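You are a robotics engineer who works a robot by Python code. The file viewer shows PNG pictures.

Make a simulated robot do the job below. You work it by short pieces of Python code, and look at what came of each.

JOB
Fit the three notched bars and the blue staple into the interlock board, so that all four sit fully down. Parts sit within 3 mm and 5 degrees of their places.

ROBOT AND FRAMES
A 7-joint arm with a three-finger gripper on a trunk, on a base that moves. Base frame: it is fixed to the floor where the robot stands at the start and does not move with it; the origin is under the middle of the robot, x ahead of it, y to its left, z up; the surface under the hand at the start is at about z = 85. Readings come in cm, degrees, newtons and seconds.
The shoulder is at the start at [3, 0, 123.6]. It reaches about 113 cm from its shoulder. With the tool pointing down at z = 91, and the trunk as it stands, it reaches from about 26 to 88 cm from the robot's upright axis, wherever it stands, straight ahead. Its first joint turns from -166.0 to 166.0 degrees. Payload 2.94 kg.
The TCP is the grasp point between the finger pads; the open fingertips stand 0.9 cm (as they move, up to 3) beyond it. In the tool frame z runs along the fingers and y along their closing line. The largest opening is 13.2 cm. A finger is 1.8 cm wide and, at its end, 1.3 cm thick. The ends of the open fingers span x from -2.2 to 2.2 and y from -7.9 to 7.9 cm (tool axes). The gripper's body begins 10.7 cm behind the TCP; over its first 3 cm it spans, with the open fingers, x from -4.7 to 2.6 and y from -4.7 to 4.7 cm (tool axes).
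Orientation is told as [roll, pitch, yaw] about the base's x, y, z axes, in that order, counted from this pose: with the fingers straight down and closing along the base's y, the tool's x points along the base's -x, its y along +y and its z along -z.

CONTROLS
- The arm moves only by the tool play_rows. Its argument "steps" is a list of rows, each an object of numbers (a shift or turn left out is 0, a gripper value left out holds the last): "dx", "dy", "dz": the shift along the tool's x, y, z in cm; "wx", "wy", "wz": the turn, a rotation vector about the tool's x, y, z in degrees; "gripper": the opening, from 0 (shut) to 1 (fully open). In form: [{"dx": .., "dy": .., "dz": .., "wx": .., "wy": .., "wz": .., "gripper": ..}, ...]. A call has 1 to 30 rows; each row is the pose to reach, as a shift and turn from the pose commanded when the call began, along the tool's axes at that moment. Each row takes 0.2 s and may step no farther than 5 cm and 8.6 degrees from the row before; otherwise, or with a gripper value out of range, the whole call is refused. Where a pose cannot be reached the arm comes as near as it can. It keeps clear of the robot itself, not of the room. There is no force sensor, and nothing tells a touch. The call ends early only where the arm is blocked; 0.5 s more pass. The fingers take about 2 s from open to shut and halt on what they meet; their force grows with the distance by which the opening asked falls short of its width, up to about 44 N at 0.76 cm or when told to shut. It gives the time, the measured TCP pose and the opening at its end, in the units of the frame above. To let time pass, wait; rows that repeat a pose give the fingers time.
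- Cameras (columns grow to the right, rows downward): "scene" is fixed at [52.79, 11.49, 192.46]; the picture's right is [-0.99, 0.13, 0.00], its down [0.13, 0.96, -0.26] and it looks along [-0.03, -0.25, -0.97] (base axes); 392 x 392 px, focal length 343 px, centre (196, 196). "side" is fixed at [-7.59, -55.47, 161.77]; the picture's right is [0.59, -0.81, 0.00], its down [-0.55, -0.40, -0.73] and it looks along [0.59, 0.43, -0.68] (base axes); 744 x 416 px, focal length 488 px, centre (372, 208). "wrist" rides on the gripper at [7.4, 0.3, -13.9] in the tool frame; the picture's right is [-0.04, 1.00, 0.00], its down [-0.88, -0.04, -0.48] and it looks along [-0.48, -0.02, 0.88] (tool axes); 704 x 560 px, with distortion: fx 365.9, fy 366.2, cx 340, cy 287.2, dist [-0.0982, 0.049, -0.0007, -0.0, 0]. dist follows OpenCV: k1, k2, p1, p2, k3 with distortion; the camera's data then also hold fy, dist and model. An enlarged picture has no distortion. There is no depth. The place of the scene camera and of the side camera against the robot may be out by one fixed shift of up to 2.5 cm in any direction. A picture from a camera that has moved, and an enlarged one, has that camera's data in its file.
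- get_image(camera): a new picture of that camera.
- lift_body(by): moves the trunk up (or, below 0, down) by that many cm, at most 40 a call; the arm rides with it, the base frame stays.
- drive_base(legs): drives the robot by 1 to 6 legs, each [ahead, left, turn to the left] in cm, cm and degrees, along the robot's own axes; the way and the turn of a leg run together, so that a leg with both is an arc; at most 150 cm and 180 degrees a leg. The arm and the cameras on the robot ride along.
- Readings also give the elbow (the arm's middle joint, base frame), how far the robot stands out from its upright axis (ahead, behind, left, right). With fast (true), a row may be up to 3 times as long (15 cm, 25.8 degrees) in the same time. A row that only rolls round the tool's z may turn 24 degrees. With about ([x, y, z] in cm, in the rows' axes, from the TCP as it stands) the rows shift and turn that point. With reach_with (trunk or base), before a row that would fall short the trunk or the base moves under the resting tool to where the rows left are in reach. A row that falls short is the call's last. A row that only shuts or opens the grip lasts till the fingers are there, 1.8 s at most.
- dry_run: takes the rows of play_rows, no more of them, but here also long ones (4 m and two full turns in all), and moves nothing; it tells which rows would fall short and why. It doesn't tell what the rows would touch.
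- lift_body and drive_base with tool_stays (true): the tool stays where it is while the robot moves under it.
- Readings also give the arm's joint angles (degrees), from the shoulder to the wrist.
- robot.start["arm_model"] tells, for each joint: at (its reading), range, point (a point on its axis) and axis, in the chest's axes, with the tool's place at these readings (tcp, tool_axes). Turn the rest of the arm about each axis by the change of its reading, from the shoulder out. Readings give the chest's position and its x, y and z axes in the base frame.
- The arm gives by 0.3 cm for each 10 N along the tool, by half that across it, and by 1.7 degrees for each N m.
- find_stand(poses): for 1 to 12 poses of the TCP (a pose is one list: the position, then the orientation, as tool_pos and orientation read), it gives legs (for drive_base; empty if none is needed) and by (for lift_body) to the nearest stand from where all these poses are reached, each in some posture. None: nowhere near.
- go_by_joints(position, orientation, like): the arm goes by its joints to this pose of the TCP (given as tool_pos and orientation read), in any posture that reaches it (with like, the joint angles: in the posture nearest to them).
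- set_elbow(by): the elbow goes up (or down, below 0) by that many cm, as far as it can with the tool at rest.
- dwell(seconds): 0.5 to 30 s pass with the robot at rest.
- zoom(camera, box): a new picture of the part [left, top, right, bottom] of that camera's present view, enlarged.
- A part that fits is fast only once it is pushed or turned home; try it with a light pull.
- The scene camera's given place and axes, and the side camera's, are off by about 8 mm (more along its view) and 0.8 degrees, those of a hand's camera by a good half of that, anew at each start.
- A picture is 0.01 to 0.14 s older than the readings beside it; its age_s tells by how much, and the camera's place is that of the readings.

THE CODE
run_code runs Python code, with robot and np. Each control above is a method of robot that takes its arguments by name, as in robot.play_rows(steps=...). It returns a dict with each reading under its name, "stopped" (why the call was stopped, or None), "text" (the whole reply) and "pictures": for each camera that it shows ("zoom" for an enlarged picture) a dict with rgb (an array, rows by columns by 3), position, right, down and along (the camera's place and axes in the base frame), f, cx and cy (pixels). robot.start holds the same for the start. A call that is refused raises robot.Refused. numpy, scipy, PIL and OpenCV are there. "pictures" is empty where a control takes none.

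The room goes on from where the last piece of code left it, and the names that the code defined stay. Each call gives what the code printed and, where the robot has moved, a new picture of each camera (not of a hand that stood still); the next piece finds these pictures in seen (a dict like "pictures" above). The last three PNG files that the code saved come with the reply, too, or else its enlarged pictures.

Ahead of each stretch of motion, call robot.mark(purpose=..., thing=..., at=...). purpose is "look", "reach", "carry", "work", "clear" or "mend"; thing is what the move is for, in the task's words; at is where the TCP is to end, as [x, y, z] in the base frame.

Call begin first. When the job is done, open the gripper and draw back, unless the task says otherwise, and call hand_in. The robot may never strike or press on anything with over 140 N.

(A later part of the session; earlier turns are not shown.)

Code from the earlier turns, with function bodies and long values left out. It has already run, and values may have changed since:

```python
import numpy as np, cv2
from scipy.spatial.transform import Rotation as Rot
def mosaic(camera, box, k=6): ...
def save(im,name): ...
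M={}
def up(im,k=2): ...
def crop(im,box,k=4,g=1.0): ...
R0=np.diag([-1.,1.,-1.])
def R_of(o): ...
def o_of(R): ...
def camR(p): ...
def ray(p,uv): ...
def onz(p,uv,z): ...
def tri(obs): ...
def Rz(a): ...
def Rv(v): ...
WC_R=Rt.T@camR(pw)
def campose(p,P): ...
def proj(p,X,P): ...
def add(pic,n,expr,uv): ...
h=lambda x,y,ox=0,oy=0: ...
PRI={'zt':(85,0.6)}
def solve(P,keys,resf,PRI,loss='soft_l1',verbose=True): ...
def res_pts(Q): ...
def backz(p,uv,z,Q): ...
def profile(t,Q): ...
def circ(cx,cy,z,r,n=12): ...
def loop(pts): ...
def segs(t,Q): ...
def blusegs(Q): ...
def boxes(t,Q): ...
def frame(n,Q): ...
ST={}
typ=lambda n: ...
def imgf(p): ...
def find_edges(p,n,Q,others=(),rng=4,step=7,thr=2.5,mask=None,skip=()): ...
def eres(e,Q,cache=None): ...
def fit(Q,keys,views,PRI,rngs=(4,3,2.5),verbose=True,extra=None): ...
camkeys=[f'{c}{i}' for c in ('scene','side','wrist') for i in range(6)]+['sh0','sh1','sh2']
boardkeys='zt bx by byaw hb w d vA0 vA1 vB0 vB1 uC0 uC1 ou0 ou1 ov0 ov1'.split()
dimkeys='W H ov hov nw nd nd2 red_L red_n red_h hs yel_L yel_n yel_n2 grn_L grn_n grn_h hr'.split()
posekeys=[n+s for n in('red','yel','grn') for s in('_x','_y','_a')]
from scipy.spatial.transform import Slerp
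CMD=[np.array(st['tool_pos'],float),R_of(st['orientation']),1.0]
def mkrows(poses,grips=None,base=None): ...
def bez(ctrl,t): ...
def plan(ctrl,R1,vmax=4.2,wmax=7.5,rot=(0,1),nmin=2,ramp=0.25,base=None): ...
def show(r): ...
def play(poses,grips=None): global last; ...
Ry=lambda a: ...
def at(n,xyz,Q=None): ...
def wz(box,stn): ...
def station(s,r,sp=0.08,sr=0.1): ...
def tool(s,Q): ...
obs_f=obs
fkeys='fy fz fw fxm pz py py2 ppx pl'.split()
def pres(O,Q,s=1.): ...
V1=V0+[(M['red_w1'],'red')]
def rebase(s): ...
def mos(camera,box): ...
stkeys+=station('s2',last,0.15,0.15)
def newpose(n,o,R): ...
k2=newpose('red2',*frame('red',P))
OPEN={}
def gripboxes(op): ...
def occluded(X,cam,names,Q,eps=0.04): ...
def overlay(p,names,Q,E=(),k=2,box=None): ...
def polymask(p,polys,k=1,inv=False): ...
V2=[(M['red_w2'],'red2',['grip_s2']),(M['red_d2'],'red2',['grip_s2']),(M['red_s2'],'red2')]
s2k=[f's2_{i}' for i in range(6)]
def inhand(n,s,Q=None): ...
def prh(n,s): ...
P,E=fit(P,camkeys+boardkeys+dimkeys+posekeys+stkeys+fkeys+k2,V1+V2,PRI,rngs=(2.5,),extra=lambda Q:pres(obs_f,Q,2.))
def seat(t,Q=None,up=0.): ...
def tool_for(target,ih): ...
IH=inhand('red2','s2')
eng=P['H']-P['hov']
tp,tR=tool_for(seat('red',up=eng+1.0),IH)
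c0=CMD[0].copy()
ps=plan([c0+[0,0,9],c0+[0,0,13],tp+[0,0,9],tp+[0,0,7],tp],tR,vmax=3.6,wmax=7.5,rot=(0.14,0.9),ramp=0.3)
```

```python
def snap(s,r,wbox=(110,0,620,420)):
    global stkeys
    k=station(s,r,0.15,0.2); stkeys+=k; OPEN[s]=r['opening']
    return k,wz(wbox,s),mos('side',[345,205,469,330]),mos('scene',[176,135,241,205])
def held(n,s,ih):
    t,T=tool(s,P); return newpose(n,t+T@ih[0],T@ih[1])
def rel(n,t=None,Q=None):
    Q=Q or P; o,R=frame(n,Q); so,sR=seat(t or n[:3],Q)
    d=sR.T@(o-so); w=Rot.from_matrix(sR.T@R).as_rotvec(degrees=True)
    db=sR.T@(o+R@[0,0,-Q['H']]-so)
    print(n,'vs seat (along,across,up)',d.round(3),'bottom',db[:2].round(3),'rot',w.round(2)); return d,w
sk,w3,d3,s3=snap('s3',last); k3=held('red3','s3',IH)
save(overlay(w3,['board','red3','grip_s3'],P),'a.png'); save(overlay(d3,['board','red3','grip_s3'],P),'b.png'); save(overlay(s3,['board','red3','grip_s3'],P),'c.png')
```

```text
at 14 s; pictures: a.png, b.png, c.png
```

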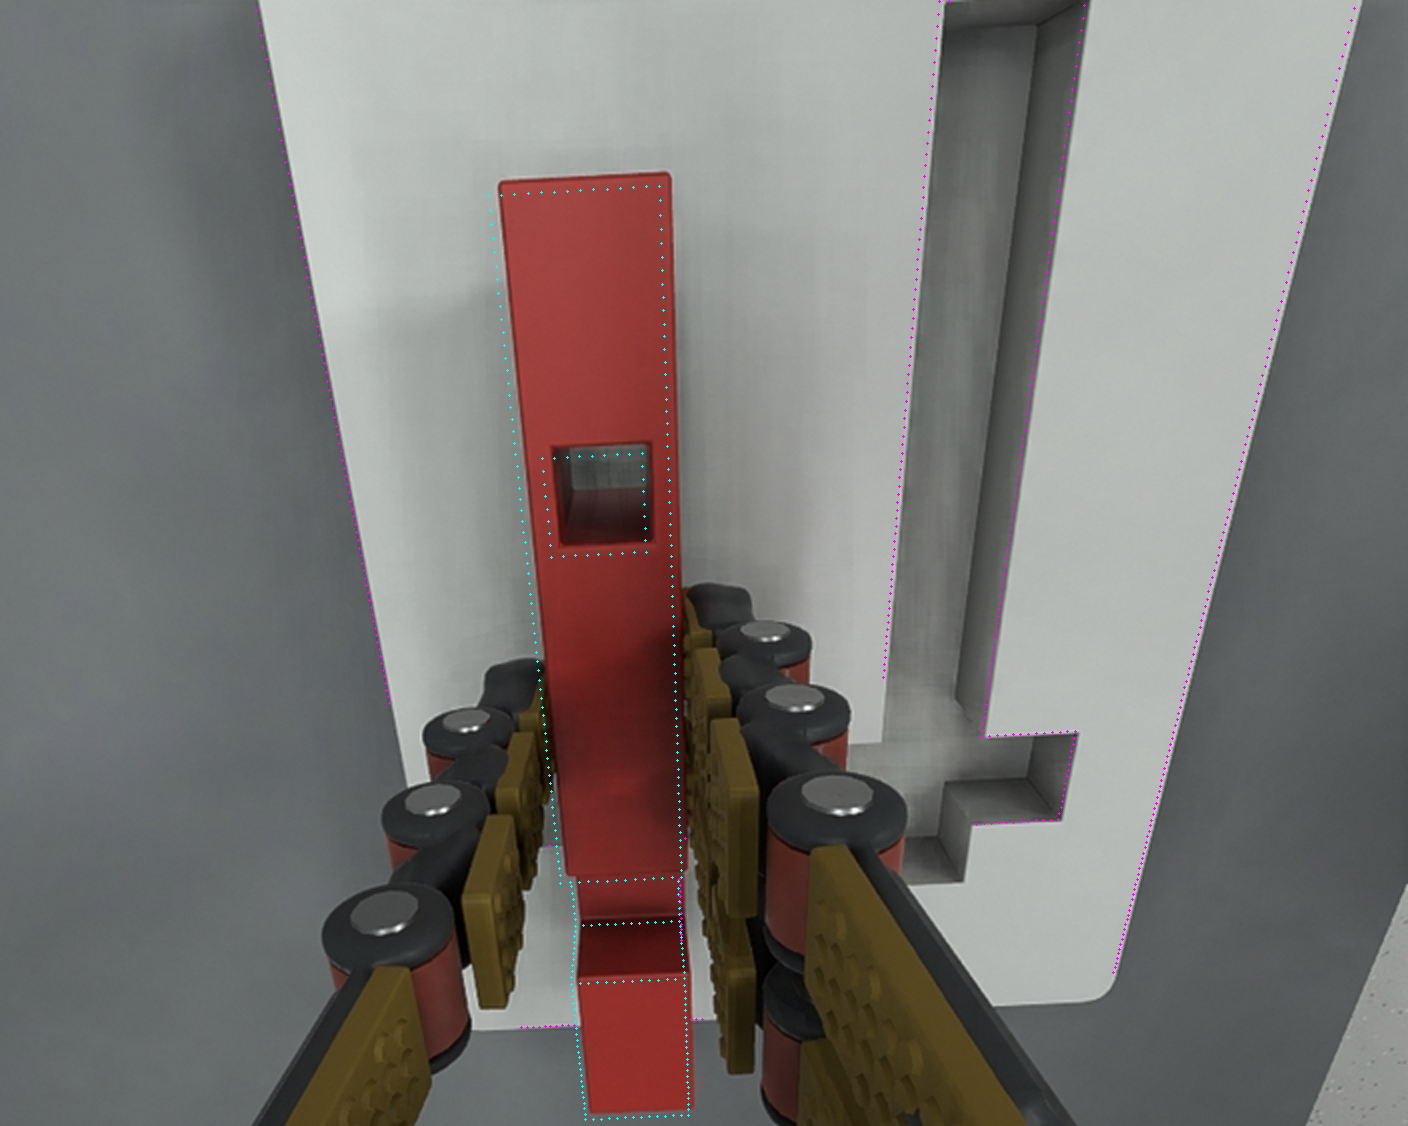

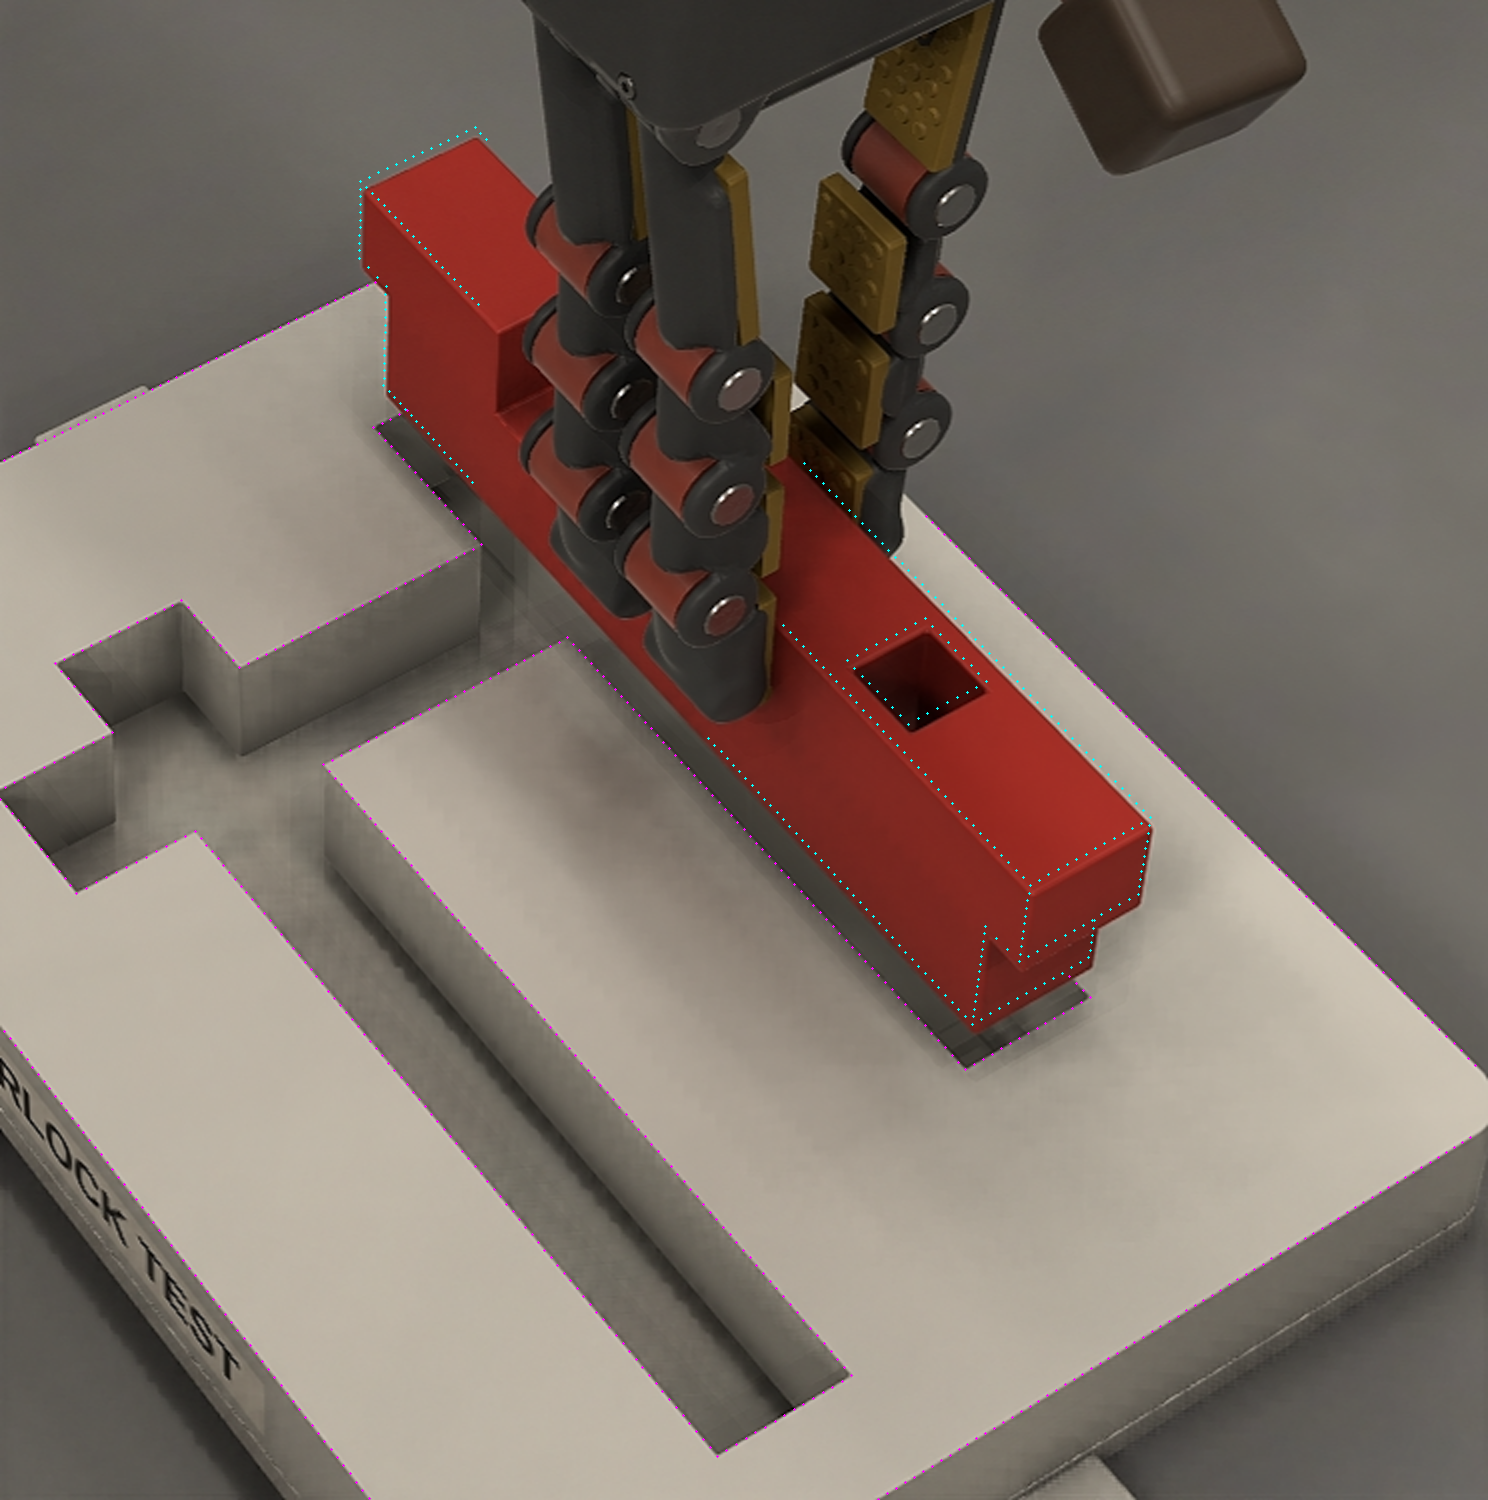

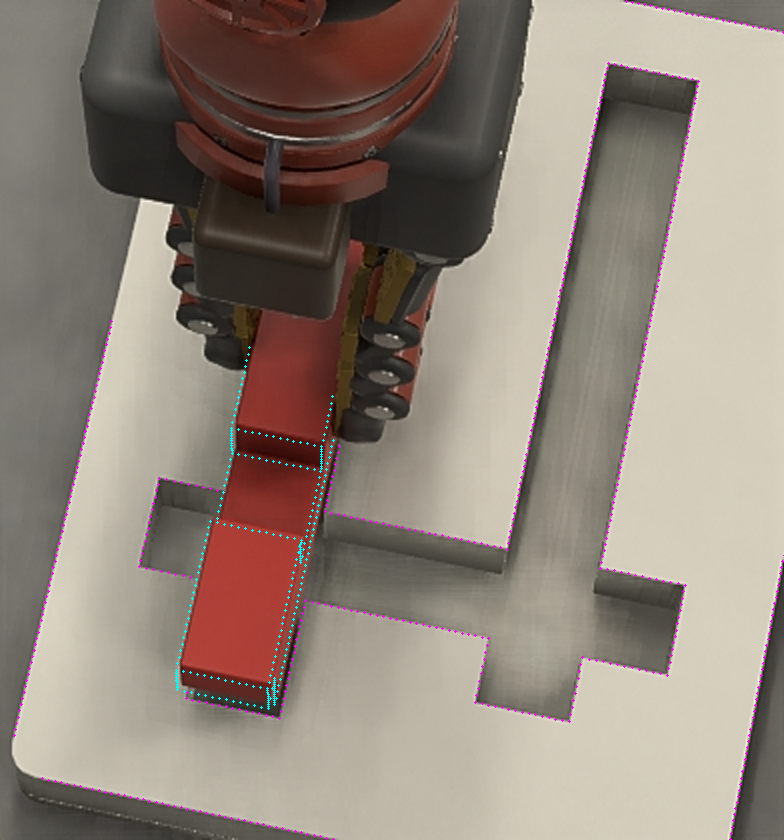

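```python
WP={'s0':M['board_w'],'s1':M['red_w1'],'s2':M['red_w2'],'s3':w3}
RD={s:ST[s] for s in WP}
for s,p in WP.items():
    t,T=RD[s]; print(s,(T.T@(p['position']-t)).round(3),Rot.from_matrix(WC_R.T@T.T@camR(p)).as_rotvec(degrees=True).round(3))
MP=np.array([7.4,0.3,-13.9]); MR=Rot.from_matrix([RD[s][1].T@camR(p) for s,p in WP.items()]).mean().as_matrix()
def pictool(p):
    T=camR(p)@MR.T; return np.array(p['position'])-T@MP,T
def campose(p,P):
    c=p['cam']; dp=np.array([P[f'{c}{i}'] for i in range(3)]); dr=np.array([P[f'{c}{i}'] for i in range(3,6)])
    if c=='wrist':
        t,T=tool(p['stn'],P); o=t+T@MP; R=T@MR
        return o+R@dp,R@Rv(dr)
    if '_R' not in p: p['_R']=camR(p)
    R=p['_R']; o=np.array(p['position'],float)
    return o+R@dp+np.array([P['sh0'],P['sh1'],P['sh2']]),R@Rv(dr)
for s,p in WP.items():
    ST[s]=pictool(p)
    print(s,ST[s][0].round(2),o_of(ST[s][1]).round(2),'read',RD[s][0],o_of(RD[s][1]).round(2))
    for i in range(6): PRI[f'{s}_{i}']=(0,0.12 if i<3 else 0.15)
def inhand_w(n,s,p,Q):
    pass
P,E=fit(P,sk,[(w3,'board',['red3','grip_s3'])],PRI,rngs=(6,3))
t,T=tool('s3',P); k3=held('red3','s3',IH)
V3=[(p,a,[b,'grip_s3']) for p in (w3,d3,s3) for a,b in (('board','red3'),('red3','board'))]
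P,E=fit(P,sk+k3,V3,PRI,rngs=(7,4,2.5))
rel('red3'); prh('red3','s3')
P,E=fit(P,camkeys+boardkeys+dimkeys+posekeys+stkeys+fkeys+k2+k3,V1+V2+V3,PRI,rngs=(4,2.5),extra=lambda Q:pres(obs_f,Q,2.))
rel('red3'); prh('red2','s2'); prh('red3','s3')
for s in WP: print(s,tool(s,P)[0].round(2),o_of(tool(s,P)[1]).round(2))
save(overlay(w3,['board','red3','grip_s3'],P,E),'a.png'); save(overlay(d3,['board','red3','grip_s3'],P,E),'b.png')
```

```text
s0 [  7.379   0.394 -13.964] [-0.  0. -0.]
s1 [  7.383   0.402 -13.874] [ 0.171 -0.007 -0.003]
s2 [  7.285   0.303 -13.818] [0.213 0.078 0.074]
s3 [  7.445   0.442 -13.825] [0.234 0.025 0.151]
s0 [ 33.04 -37.28 119.08] [0.05 0.05 0.04] read [ 32.98 -37.37 119.  ] [0.1 0.2 0. ]
s1 [78.7   4.81 98.49] [ -0.15  -0.08 -27.66] read [78.65  4.73 98.52] [ -0.1  -0.1 -27.7]
s2 [79.15  5.76 90.4 ] [  0.06  -0.24 -27.89] read [79.05  5.79 90.49] [  0.   -0.3 -27.9]
s3 [ 47.56 -22.54  94.39] [ 0.65 -0.52 70.12] read [ 47.72 -22.53  94.47] [ 0.6 -0.6 70.2]
s3_0 0.063±0.017; s3_1 -0.051±0.033; s3_2 -0.030±0.021; s3_3 0.047±0.105; s3_4 -0.017±0.097; s3_5 -0.001±0.064
wrist:board n=234 med=0.06
s3_0 0.076±0.009; s3_1 -0.011±0.008; s3_2 -0.063±0.014; s3_3 -0.004±0.066; s3_4 0.084±0.064; s3_5 0.094±0.041; red3_x 47.863±0.007; red3_y -22.124±0.005; red3_z 93.063±0.010; red3_a 70.144±0.036; red3_rx 0.107±0.133; red3_ry -0.353±0.060
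wrist:board n=231 med=0.09 | wrist:red3 n=172 med=0.46 | side:board n=413 med=0.08 | side:red3 n=180 med=0.21 | scene:board n=211 med=0.07 | scene:red3 n=64 med=0.31
red3 vs seat (along,across,up) [-0.154 -0.022  3.381] bottom [-0.127 -0.014] rot [ 0.11 -0.35 -0.06]
in hand [-0.468 -0.081  1.262] [-0.62  0.14 -0.07]
scene0 -0.258±0.446; scene1 0.616±0.502; scene2 0.063±0.523; scene3 -0.329±0.037; scene4 -0.194±0.064; scene5 0.203±0.102; side0 0.022±0.437; side1 -0.088±0.459; side2 -1.015±0.567; side3 -0.273±0.023; side4 -0.195±0.078; side5 -0.317±0.074; wrist0 0.307±0.031; wrist1 0.031±0.158; wrist2 0.047±0.288; wrist3 0.506±0.092; wrist4 0.178±0.102; wrist5 0.331±0.112; sh0 0.608±0.457; sh1 1.607±0.477; sh2 0.686±0.600; zt 84.867±0.330; bx 45.608±0.079; by -17.102±0.068; byaw -19.832±0.107; hb 2.935±0.017; w 2.532±0.007; d 3.750±0.008; vA0 -15.564±0.034; vA1 3.066±0.011; vB0 -12.062±0.027; vB1 4.566±0.014; uC0 -7.313±0.017; uC1 7.017±0.018; ou0 -9.738±0.021; ou1 9.241±0.021; ov0 -17.489±0.037; ov1 7.490±0.017; W 2.366±0.006; H 4.344±0.013; ov 0.814±0.007; hov 1.870±0.009; nw 2.551±0.010; nd 1.960±0.011; nd2 2.478±0.027; red_L 18.061±0.039; red_n 3.750±0.010; red_h -4.740±0.012; hs 1.549±0.007; yel_L 15.766±0.039; yel_n 3.911±0.029; yel_n2 -3.596±0.016; grn_L 20.073±0.045; grn_n 6.241±0.021; grn_h -6.248±0.016; hr 0.775±0.004; red_x 79.480±0.086; red_y 5.450±0.081; red_a -27.890±0.116; yel_x 53.435±0.097; yel_y 22.359±0.097; yel_a 72.516±0.114; grn_x 69.037±0.098; grn_y -48.071±0.100; grn_a 3.678±0.108; s0_0 -0.069±0.100; s0_1 -0.039±0.095; s0_2 -0.068±0.078; s0_3 0.012±0.098; s0_4 0.009±0.094; s0_5 0.006±0.079; s1_0 -0.021±0.080; s1_1 -0.020±0.079; s1_2 0.044±0.066; s1_3 0.035±0.130; s1_4 0.060±0.122; s1_5 -0.038±0.090; s2_0 -0.030±0.081; s2_1 0.026±0.080; s2_2 0.077±0.069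; s2_3 0.015±0.137; s2_4 0.019±0.124; s2_5 -0.062±0.102; s3_0 0.124±0.077; s3_1 0.020±0.074; s3_2 -0.054±0.066; s3_3 0.007±0.099; s3_4 0.043±0.103; s3_5 0.049±0.085; fy 2.529±0.022; fz 2.943±0.332; fw 0.888±0.018; fxm 1.286±0.020; pz 0.057±0.332; py 3.766±0.030; py2 3.831±0.028; ppx 1.056±0.042; pl 2.598±0.062; red2_x 79.542±0.086; red2_y 5.558±0.081; red2_z 89.207±0.329; red2_a -28.002±0.131; red2_rx -0.326±0.180; red2_ry -0.030±0.073; red3_x 47.829±0.079; red3_y -22.054±0.069; red3_z 93.063±0.328; red3_a 70.092±0.113; red3_rx 0.098±0.136; red3_ry -0.323±0.072
scene:board n=402 med=0.04 | side:board n=631 med=0.06 | wrist:board n=357 med=0.05 | scene:red n=154 med=0.31 | scene:yel n=58 med=0.06 | scene:grn n=176 med=0.11 | side:red n=205 med=0.23 | side:yel n=178 med=0.19 | side:grn n=127 med=0.11 | wrist:grn n=268 med=0.11 | wrist:red n=182 med=0.14 | wrist:red2 n=197 med=0.25 | side:red2 n=181 med=0.16 | scene:red2 n=40 med=0.22 | wrist:board n=232 med=0.07 | wrist:red3 n=172 med=0.41 | side:board n=412 med=0.07 | side:red3 n=181 med=0.17 | scene:board n=211 med=0.07 | scene:red3 n=63 med=0.25
red3 vs seat (along,across,up) [-0.157 -0.02   3.39 ] bottom [-0.132 -0.012] rot [ 0.1  -0.32 -0.08]
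in hand [-0.474 -0.002  1.273] [-0.39  0.19 -0.05]
in hand [-0.476  0.009  1.273] [-0.6   0.19 -0.08]
s0 [ 32.97 -37.32 119.02] [0.06 0.06 0.04]
s1 [78.68  4.79 98.54] [-1.50e-01 -1.00e-02 -2.77e+01]
s2 [79.12  5.78 90.48] [  0.06  -0.22 -27.95]
s3 [ 47.69 -22.52  94.33] [ 0.69 -0.51 70.17]
at 14 s; pictures: a.png, b.png
```

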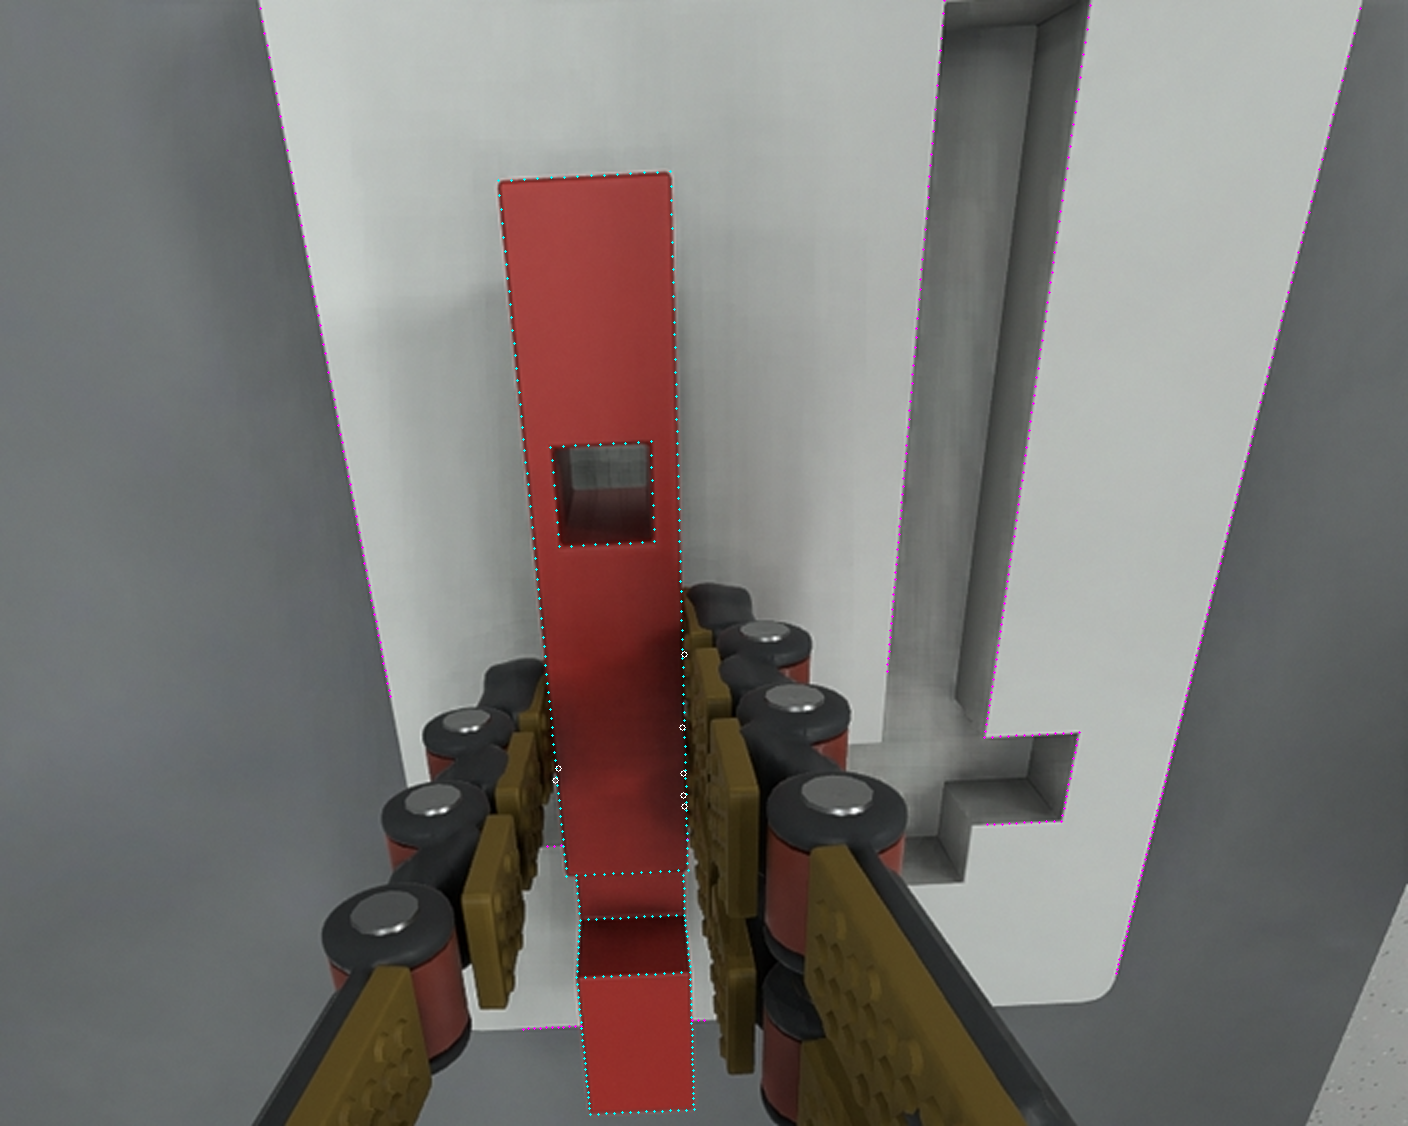

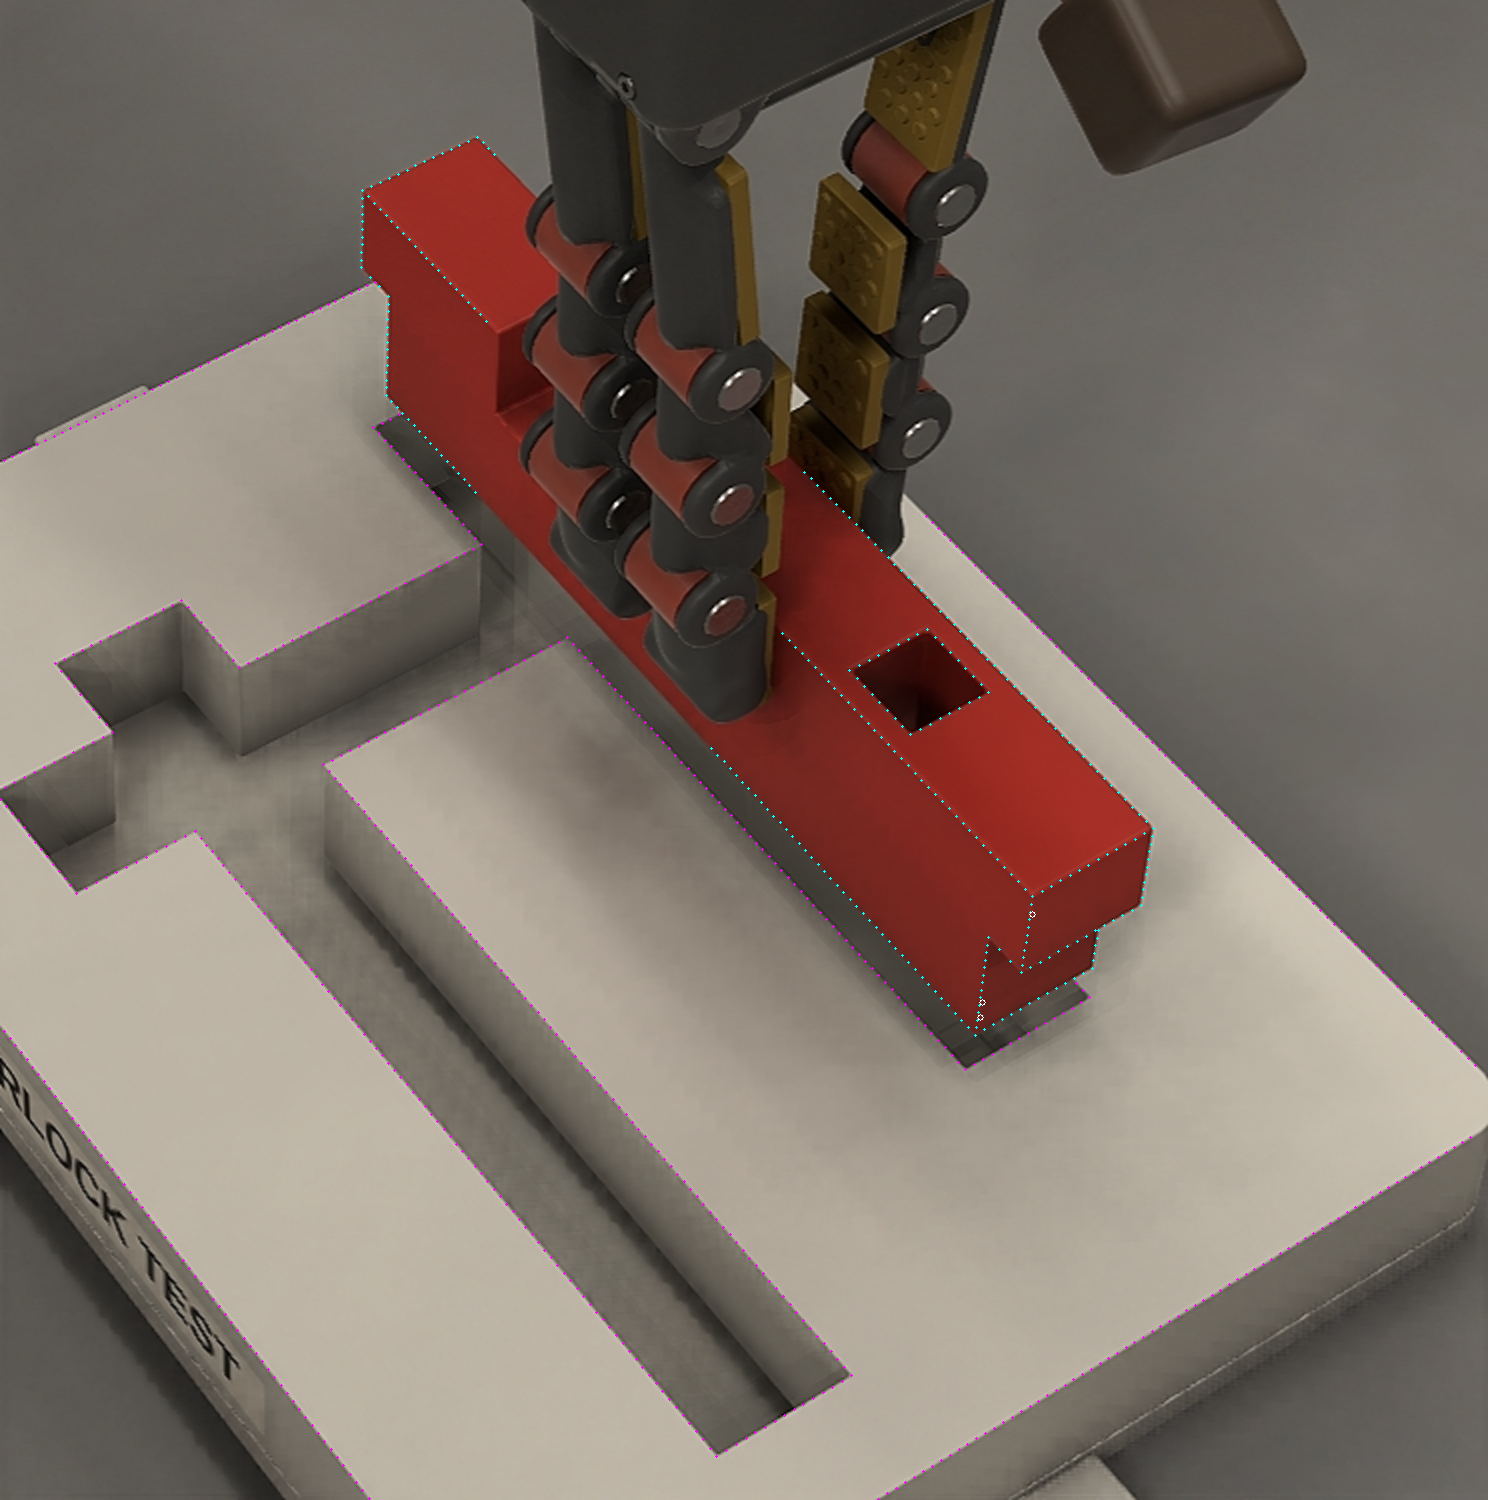

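```python
def ins_path(t,ih,up_align,up_end,n1=3,n2=3):
    p0,Ra=CMD[:2]; p1,R1=tool_for(seat(t,up=up_align),ih); p2,_=tool_for(seat(t,up=up_end),ih)
    sl=Slerp([0,1],Rot.from_matrix([Ra,R1])); out=[]
    for i in range(1,n1+1):
        a=min(1,i/max(1,n1-1)); b=i/n1
        p=p0+(p1-p0)*[a,a,b]; out.append((p,sl([a]).as_matrix()[0]))
    for i in range(1,n2+1): out.append((p1+(p2-p1)*i/n2,R1))
    return out
IH=inhand('red3','s3'); rebase('s3'); eng=P['H']-P['hov']
robot.mark(purpose='carry',thing='red notched bar',at=[float(x) for x in tool_for(seat('red'),IH)[0]])
r=play(ins_path('red',IH,eng+0.3,eng-0.55))
def measure(s,n,ih,others=(),r=None,wbox=(110,0,620,420),masks=None,rngs=(7,4,2.5),nofit=False):
    sk,w,d,sc=snap(s,r or last,wbox); RD[s]=ST[s]; WP[s]=w
    a=pictool(w); ST[s]=((a[0]+RD[s][0])/2,Rot.from_matrix([a[1],RD[s][1]]).mean().as_matrix())
    for i in range(6): PRI[f'{s}_{i}']=(0,0.1 if i<3 else 0.12)
    PIC[s]=(w,d,sc)
    k=held(n,s,ih)
    if nofit: return
    return refit(s,n,ih,others,rngs)
def refit(s,n,ih,others=(),rngs=(7,4,2.5),use=(0,1,2)):
    global P
    sk=[f'{s}_{i}' for i in range(6)]; w,d,sc=PIC[s]; oth=list(others)+['grip_'+s]
    P,E=fit(P,sk,[(w,'board',[n]+oth)]+[(w,o,['board',n]+[x for x in oth if x!=o]) for o in others],PRI,rngs=(6,3),verbose=False)
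    k=held(n,s,ih)
    V=[(p,a,[x for x in ['board',n]+oth if x!=a]) for p in [PIC[s][i] for i in use] for a in ['board',n]]
    P,E=fit(P,sk+k,V,PRI,rngs=rngs)
    rel(n); prh(n,s); print('tool',tool(s,P)[0].round(2),o_of(tool(s,P)[1]).round(2),'minus cmd',(tool(s,P)[0]-CMD[0]).round(2),(o_of(tool(s,P)[1])-o_of(CMD[1])).round(2))
    return E
PIC={}
E=measure('s4','red4',IH)
save(overlay(PIC['s4'][1],['board','red4','grip_s4'],P,E,box=[100,60,700,660]),'a.png')
```

```text
{'t': 15.5, 'tool_pos': [47.87, -22.5, 92.87], 'orientation': [0.6, 0.1, 70.2], 'opening': 2.4, 'joint angles': [26.6, 17.7, 36.1, 99.0, -0.2, 27.6, -96.7], 'stopped': None, 'chest position': [0.49, -0.15, 123.63], 'robot x, y, heading': [-0.13, -0.36, -0.1]}
cmd [ 47.72 -22.36  92.87] [ 0.6  -0.19 70.24] meas-cmd [ 0.15 -0.14  0.  ] [ 0.    0.29 -0.04]
s4_0 -0.039±0.009; s4_1 0.070±0.008; s4_2 -0.119±0.013; s4_3 -0.008±0.062; s4_4 0.215±0.068; s4_5 0.013±0.038; red4_x 47.954±0.007; red4_y -21.858±0.005; red4_z 91.509±0.010; red4_a 70.200±0.036; red4_rx 0.057±0.176; red4_ry 0.289±0.059
wrist:board n=250 med=0.10 | wrist:red4 n=171 med=0.40 | side:board n=394 med=0.06 | side:red4 n=134 med=0.20 | scene:board n=201 med=0.07 | scene:red4 n=59 med=0.35
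red4 vs seat (along,across,up) [ 0.07  -0.07   1.836] bottom [ 0.048 -0.066] rot [0.06 0.29 0.03]
in hand [-0.475  0.01   1.27 ] [-0.71  0.2  -0.07]
tool [ 47.82 -22.31  92.78] [ 0.77  0.09 70.27] minus cmd [ 0.1   0.05 -0.09] [0.17 0.28 0.02]
at 16 s; pictures: scene, wrist, side, a.png
```

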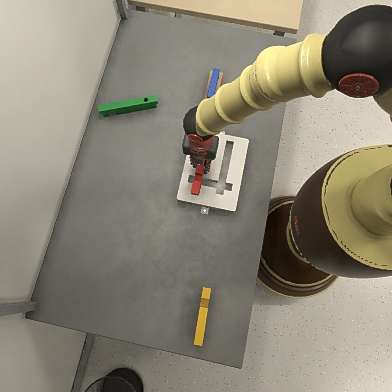

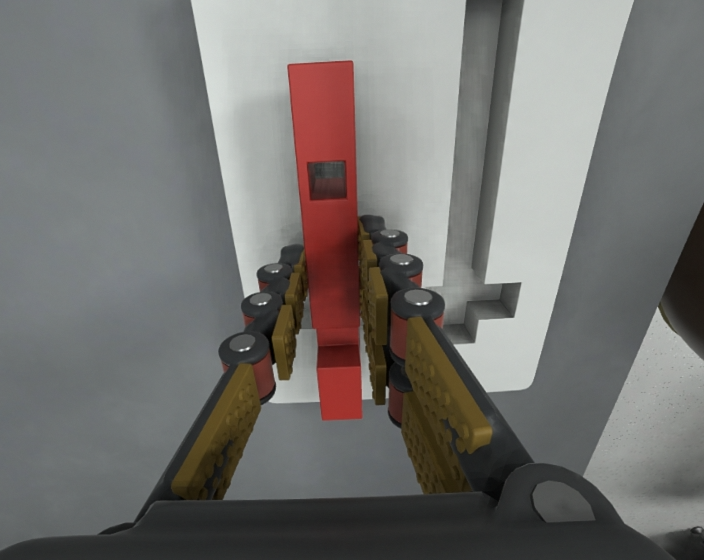

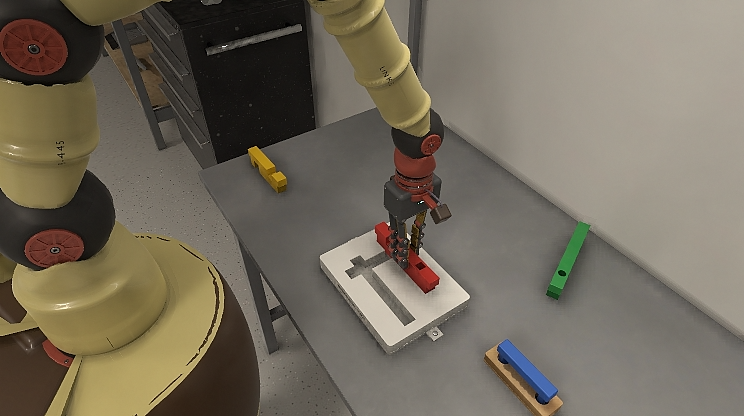

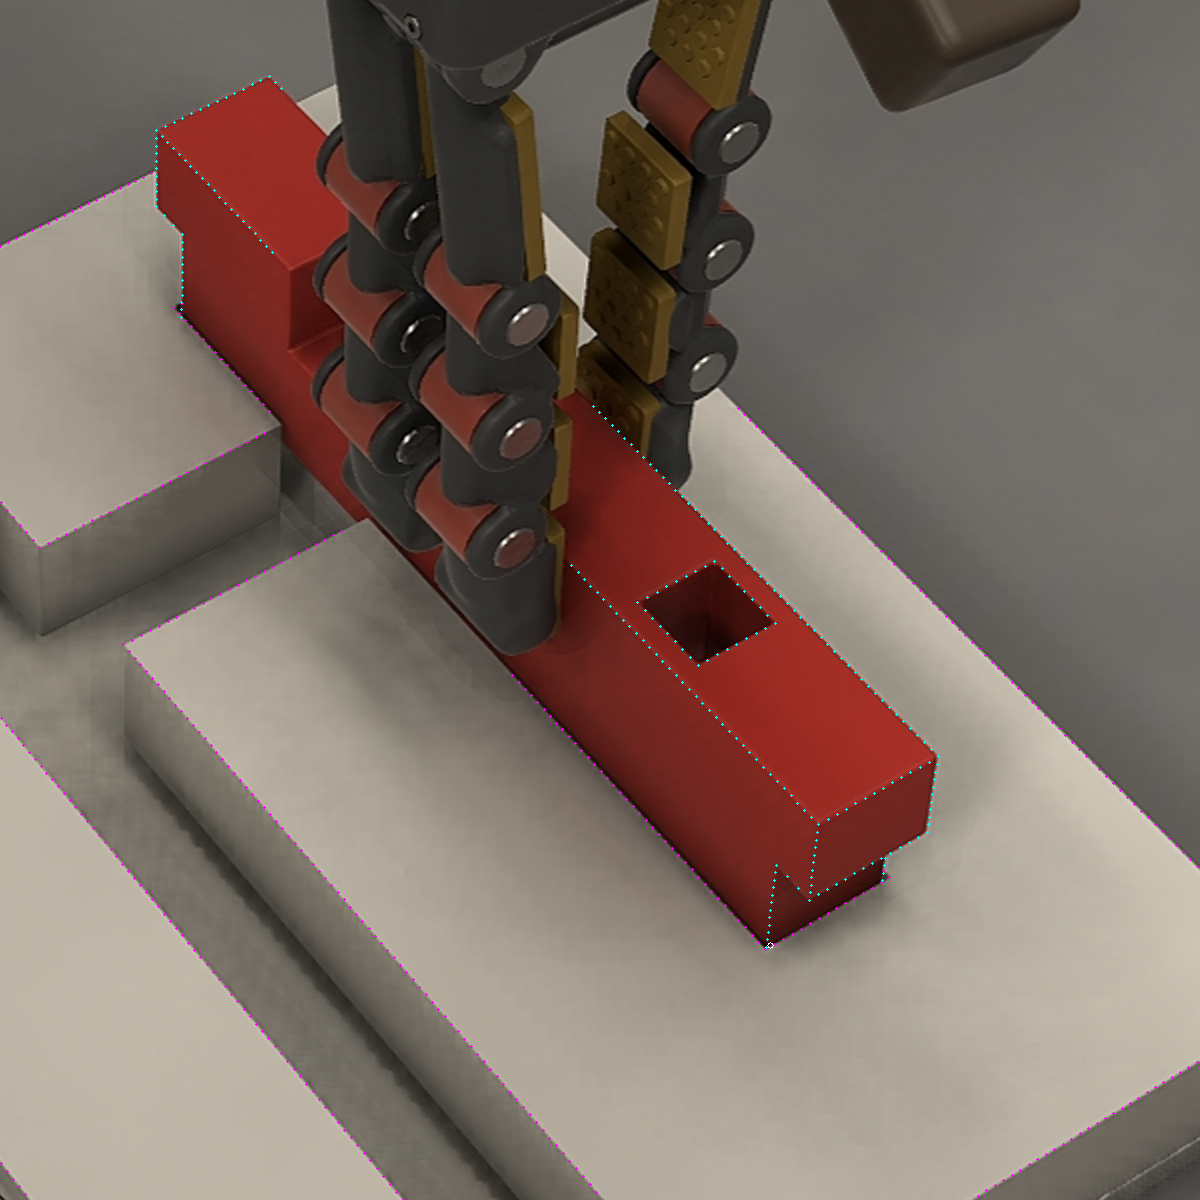

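```python
IH=inhand('red4','s4'); rebase('s4')
robot.mark(purpose='work',thing='red notched bar',at=[float(x) for x in tool_for(seat('red'),IH)[0]])
r=play(ins_path('red',IH,0.9,-0.2,n1=2,n2=3))
E=measure('s5','red5',IH)
save(overlay(PIC['s5'][1],['board','red5','grip_s5'],P,E,box=[100,60,700,660]),'a.png')
```

```text
{'t': 16.7, 'tool_pos': [47.76, -22.42, 91.07], 'orientation': [0.4, 0.0, 70.1], 'opening': 2.4, 'joint angles': [26.8, 19.4, 37.0, 98.2, 0.3, 25.7, -97.3], 'stopped': None, 'chest position': [0.48, -0.06, 123.56], 'robot x, y, heading': [-0.13, -0.36, -0.1]}
cmd [ 47.73 -22.36  90.74] [ 0.71 -0.2  70.24] meas-cmd [ 0.03 -0.06  0.33] [-0.31  0.2  -0.14]
s5_0 0.039±0.007; s5_1 0.008±0.008; s5_2 -0.027±0.011; s5_3 0.033±0.061; s5_4 0.053±0.066; s5_5 0.087±0.036; red5_x 47.911±0.007; red5_y -21.911±0.005; red5_z 89.792±0.010; red5_a 70.175±0.039; red5_rx 0.024±0.212; red5_ry -0.019±0.063
wrist:board n=274 med=0.09 | wrist:red5 n=172 med=0.40 | side:board n=385 med=0.06 | side:red5 n=120 med=0.22 | scene:board n=199 med=0.07 | scene:red5 n=59 med=0.30
red5 vs seat (along,across,up) [ 0.005 -0.048  0.119] bottom [ 0.007 -0.047] rot [ 0.02 -0.02  0.01]
in hand [-0.469  0.01   1.263] [-0.45  0.08 -0.1 ]
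tool [ 47.77 -22.36  91.05] [ 0.48 -0.1  70.28] minus cmd [ 0.05 -0.    0.31] [-0.24  0.1   0.04]
at 17 s; pictures: scene, wrist, side, a.png
```

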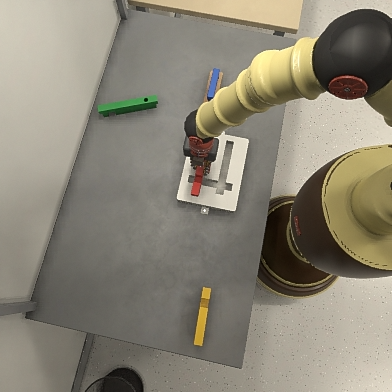

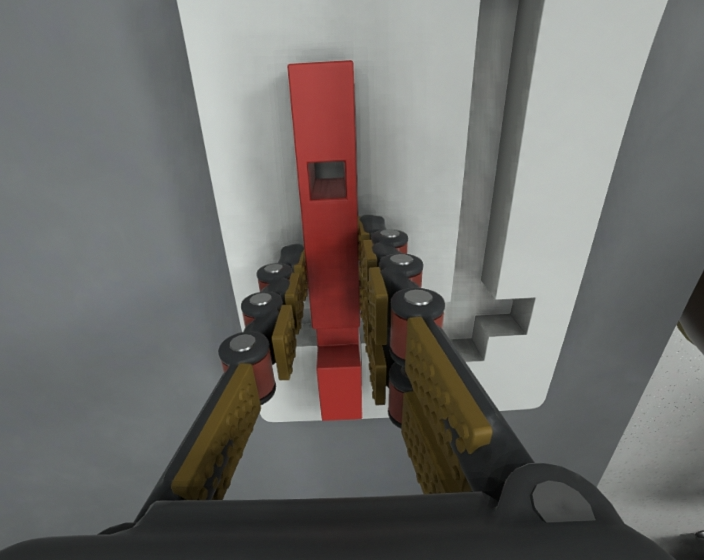

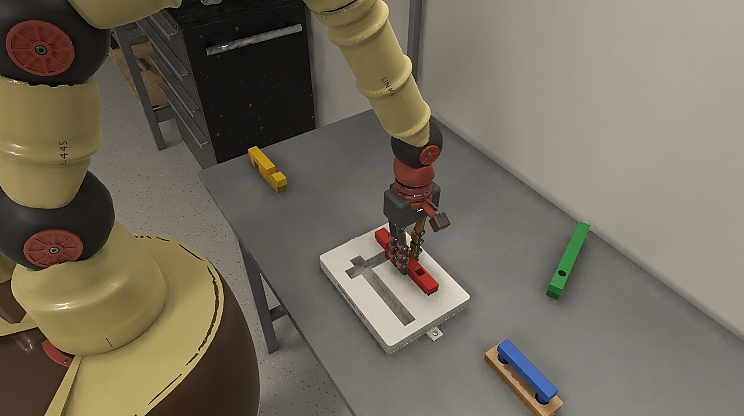

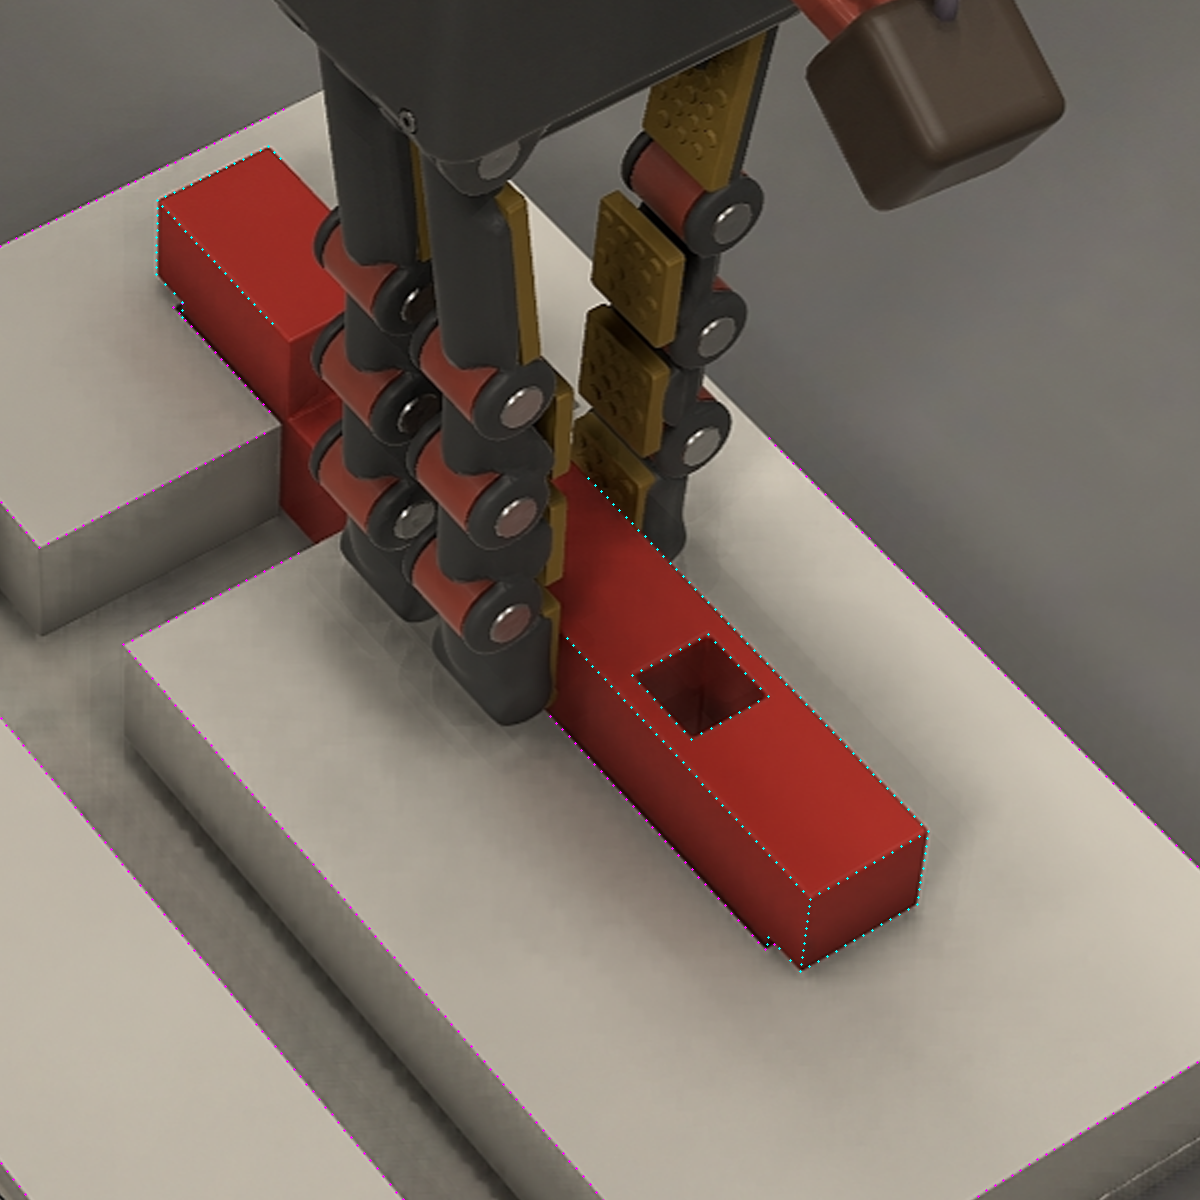

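```python
SEATUP=0.12
def release(unload,gopen,thing):
    p=CMD[0]+[0,0,unload]
    robot.mark(purpose='clear',thing=thing,at=[float(x) for x in p])
    return play([(p,CMD[1]),(p,CMD[1])],[None,gopen])
r=release(0.3,0.37,'red notched bar')
g=at('yel',(-0.05,0,1.4)); print(g)
robot.mark(purpose='reach',thing='yellow notched bar',at=[float(x) for x in g])
c0=CMD[0].copy()
ps=plan([c0+[0,0,8],c0+[0,0,11],g+[0,0,11],g+[0,0,8],g],Ry(P['yel_a']),vmax=3.6,rot=(0.2,0.8),ramp=0.33)
print(np.array([np.r_[p,o_of(R)[2]] for p,R in ps]).round(1))
print(robot.dry_run(steps=mkrows(ps))['text'])
n=len(ps)
r=play(ps+[ps[-1]]*2,[None]*(n+1)+[0.0])
```

```text
{'t': 17.8, 'tool_pos': [47.72, -22.45, 91.09], 'orientation': [0.5, -0.1, 70.1], 'opening': 4.91, 'joint angles': [26.7, 19.3, 37.0, 98.2, 0.4, 25.7, -97.3], 'stopped': None, 'chest position': [0.39, -0.08, 123.48], 'robot x, y, heading': [-0.13, -0.36, -0.1]}
cmd [ 47.73 -22.36  91.04] [ 0.71 -0.2  70.24] meas-cmd [-0.01 -0.09  0.05] [-0.21  0.1  -0.14]
[53.42021778 22.31143656 90.61110686]
[[ 47.7 -22.4  91.3  70.2]
 [ 47.7 -22.4  92.   70.2]
 [ 47.7 -22.3  93.1  70.2]
 [ 47.8 -21.9  94.7  70.2]
 [ 47.9 -20.7  96.4  70.2]
 [ 48.2 -18.5  97.8  70.3]
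 [ 48.6 -15.7  98.8  70.5]
 [ 49.  -12.3  99.5  70.7]
 [ 49.5  -8.8  99.9  70.9]
 [ 49.9  -5.3 100.1  71.1]
 [ 50.4  -1.7 100.2  71.3]
 [ 50.8   1.8 100.2  71.5]
 [ 51.3   5.3 100.   71.7]
 [ 51.7   8.8  99.7  71.9]
 [ 52.1  12.3  99.2  72.1]
 [ 52.6  15.7  98.5  72.3]
 [ 52.9  18.5  97.4  72.4]
 [ 53.2  20.7  96.   72.5]
 [ 53.4  21.9  94.3  72.5]
 [ 53.4  22.2  92.7  72.5]
 [ 53.4  22.3  91.5  72.5]
 [ 53.4  22.3  90.8  72.5]
 [ 53.4  22.3  90.6  72.5]]
every row is in reach
{'t': 24.8, 'tool_pos': [53.47, 22.14, 90.7], 'orientation': [-0.4, 0.1, 72.6], 'opening': 2.38, 'joint angles': [-23.7, 24.1, 35.1, 91.4, -0.3, 28.8, -48.6], 'stopped': None, 'chest position': [0.56, 0.39, 123.55], 'robot x, y, heading': [-0.13, -0.36, -0.1]}
cmd [53.42 22.31 90.61] [ 0.    0.   72.52] meas-cmd [ 0.05 -0.17  0.09] [-0.4   0.1   0.08]
at 25 s; pictures: scene, wrist, side
```

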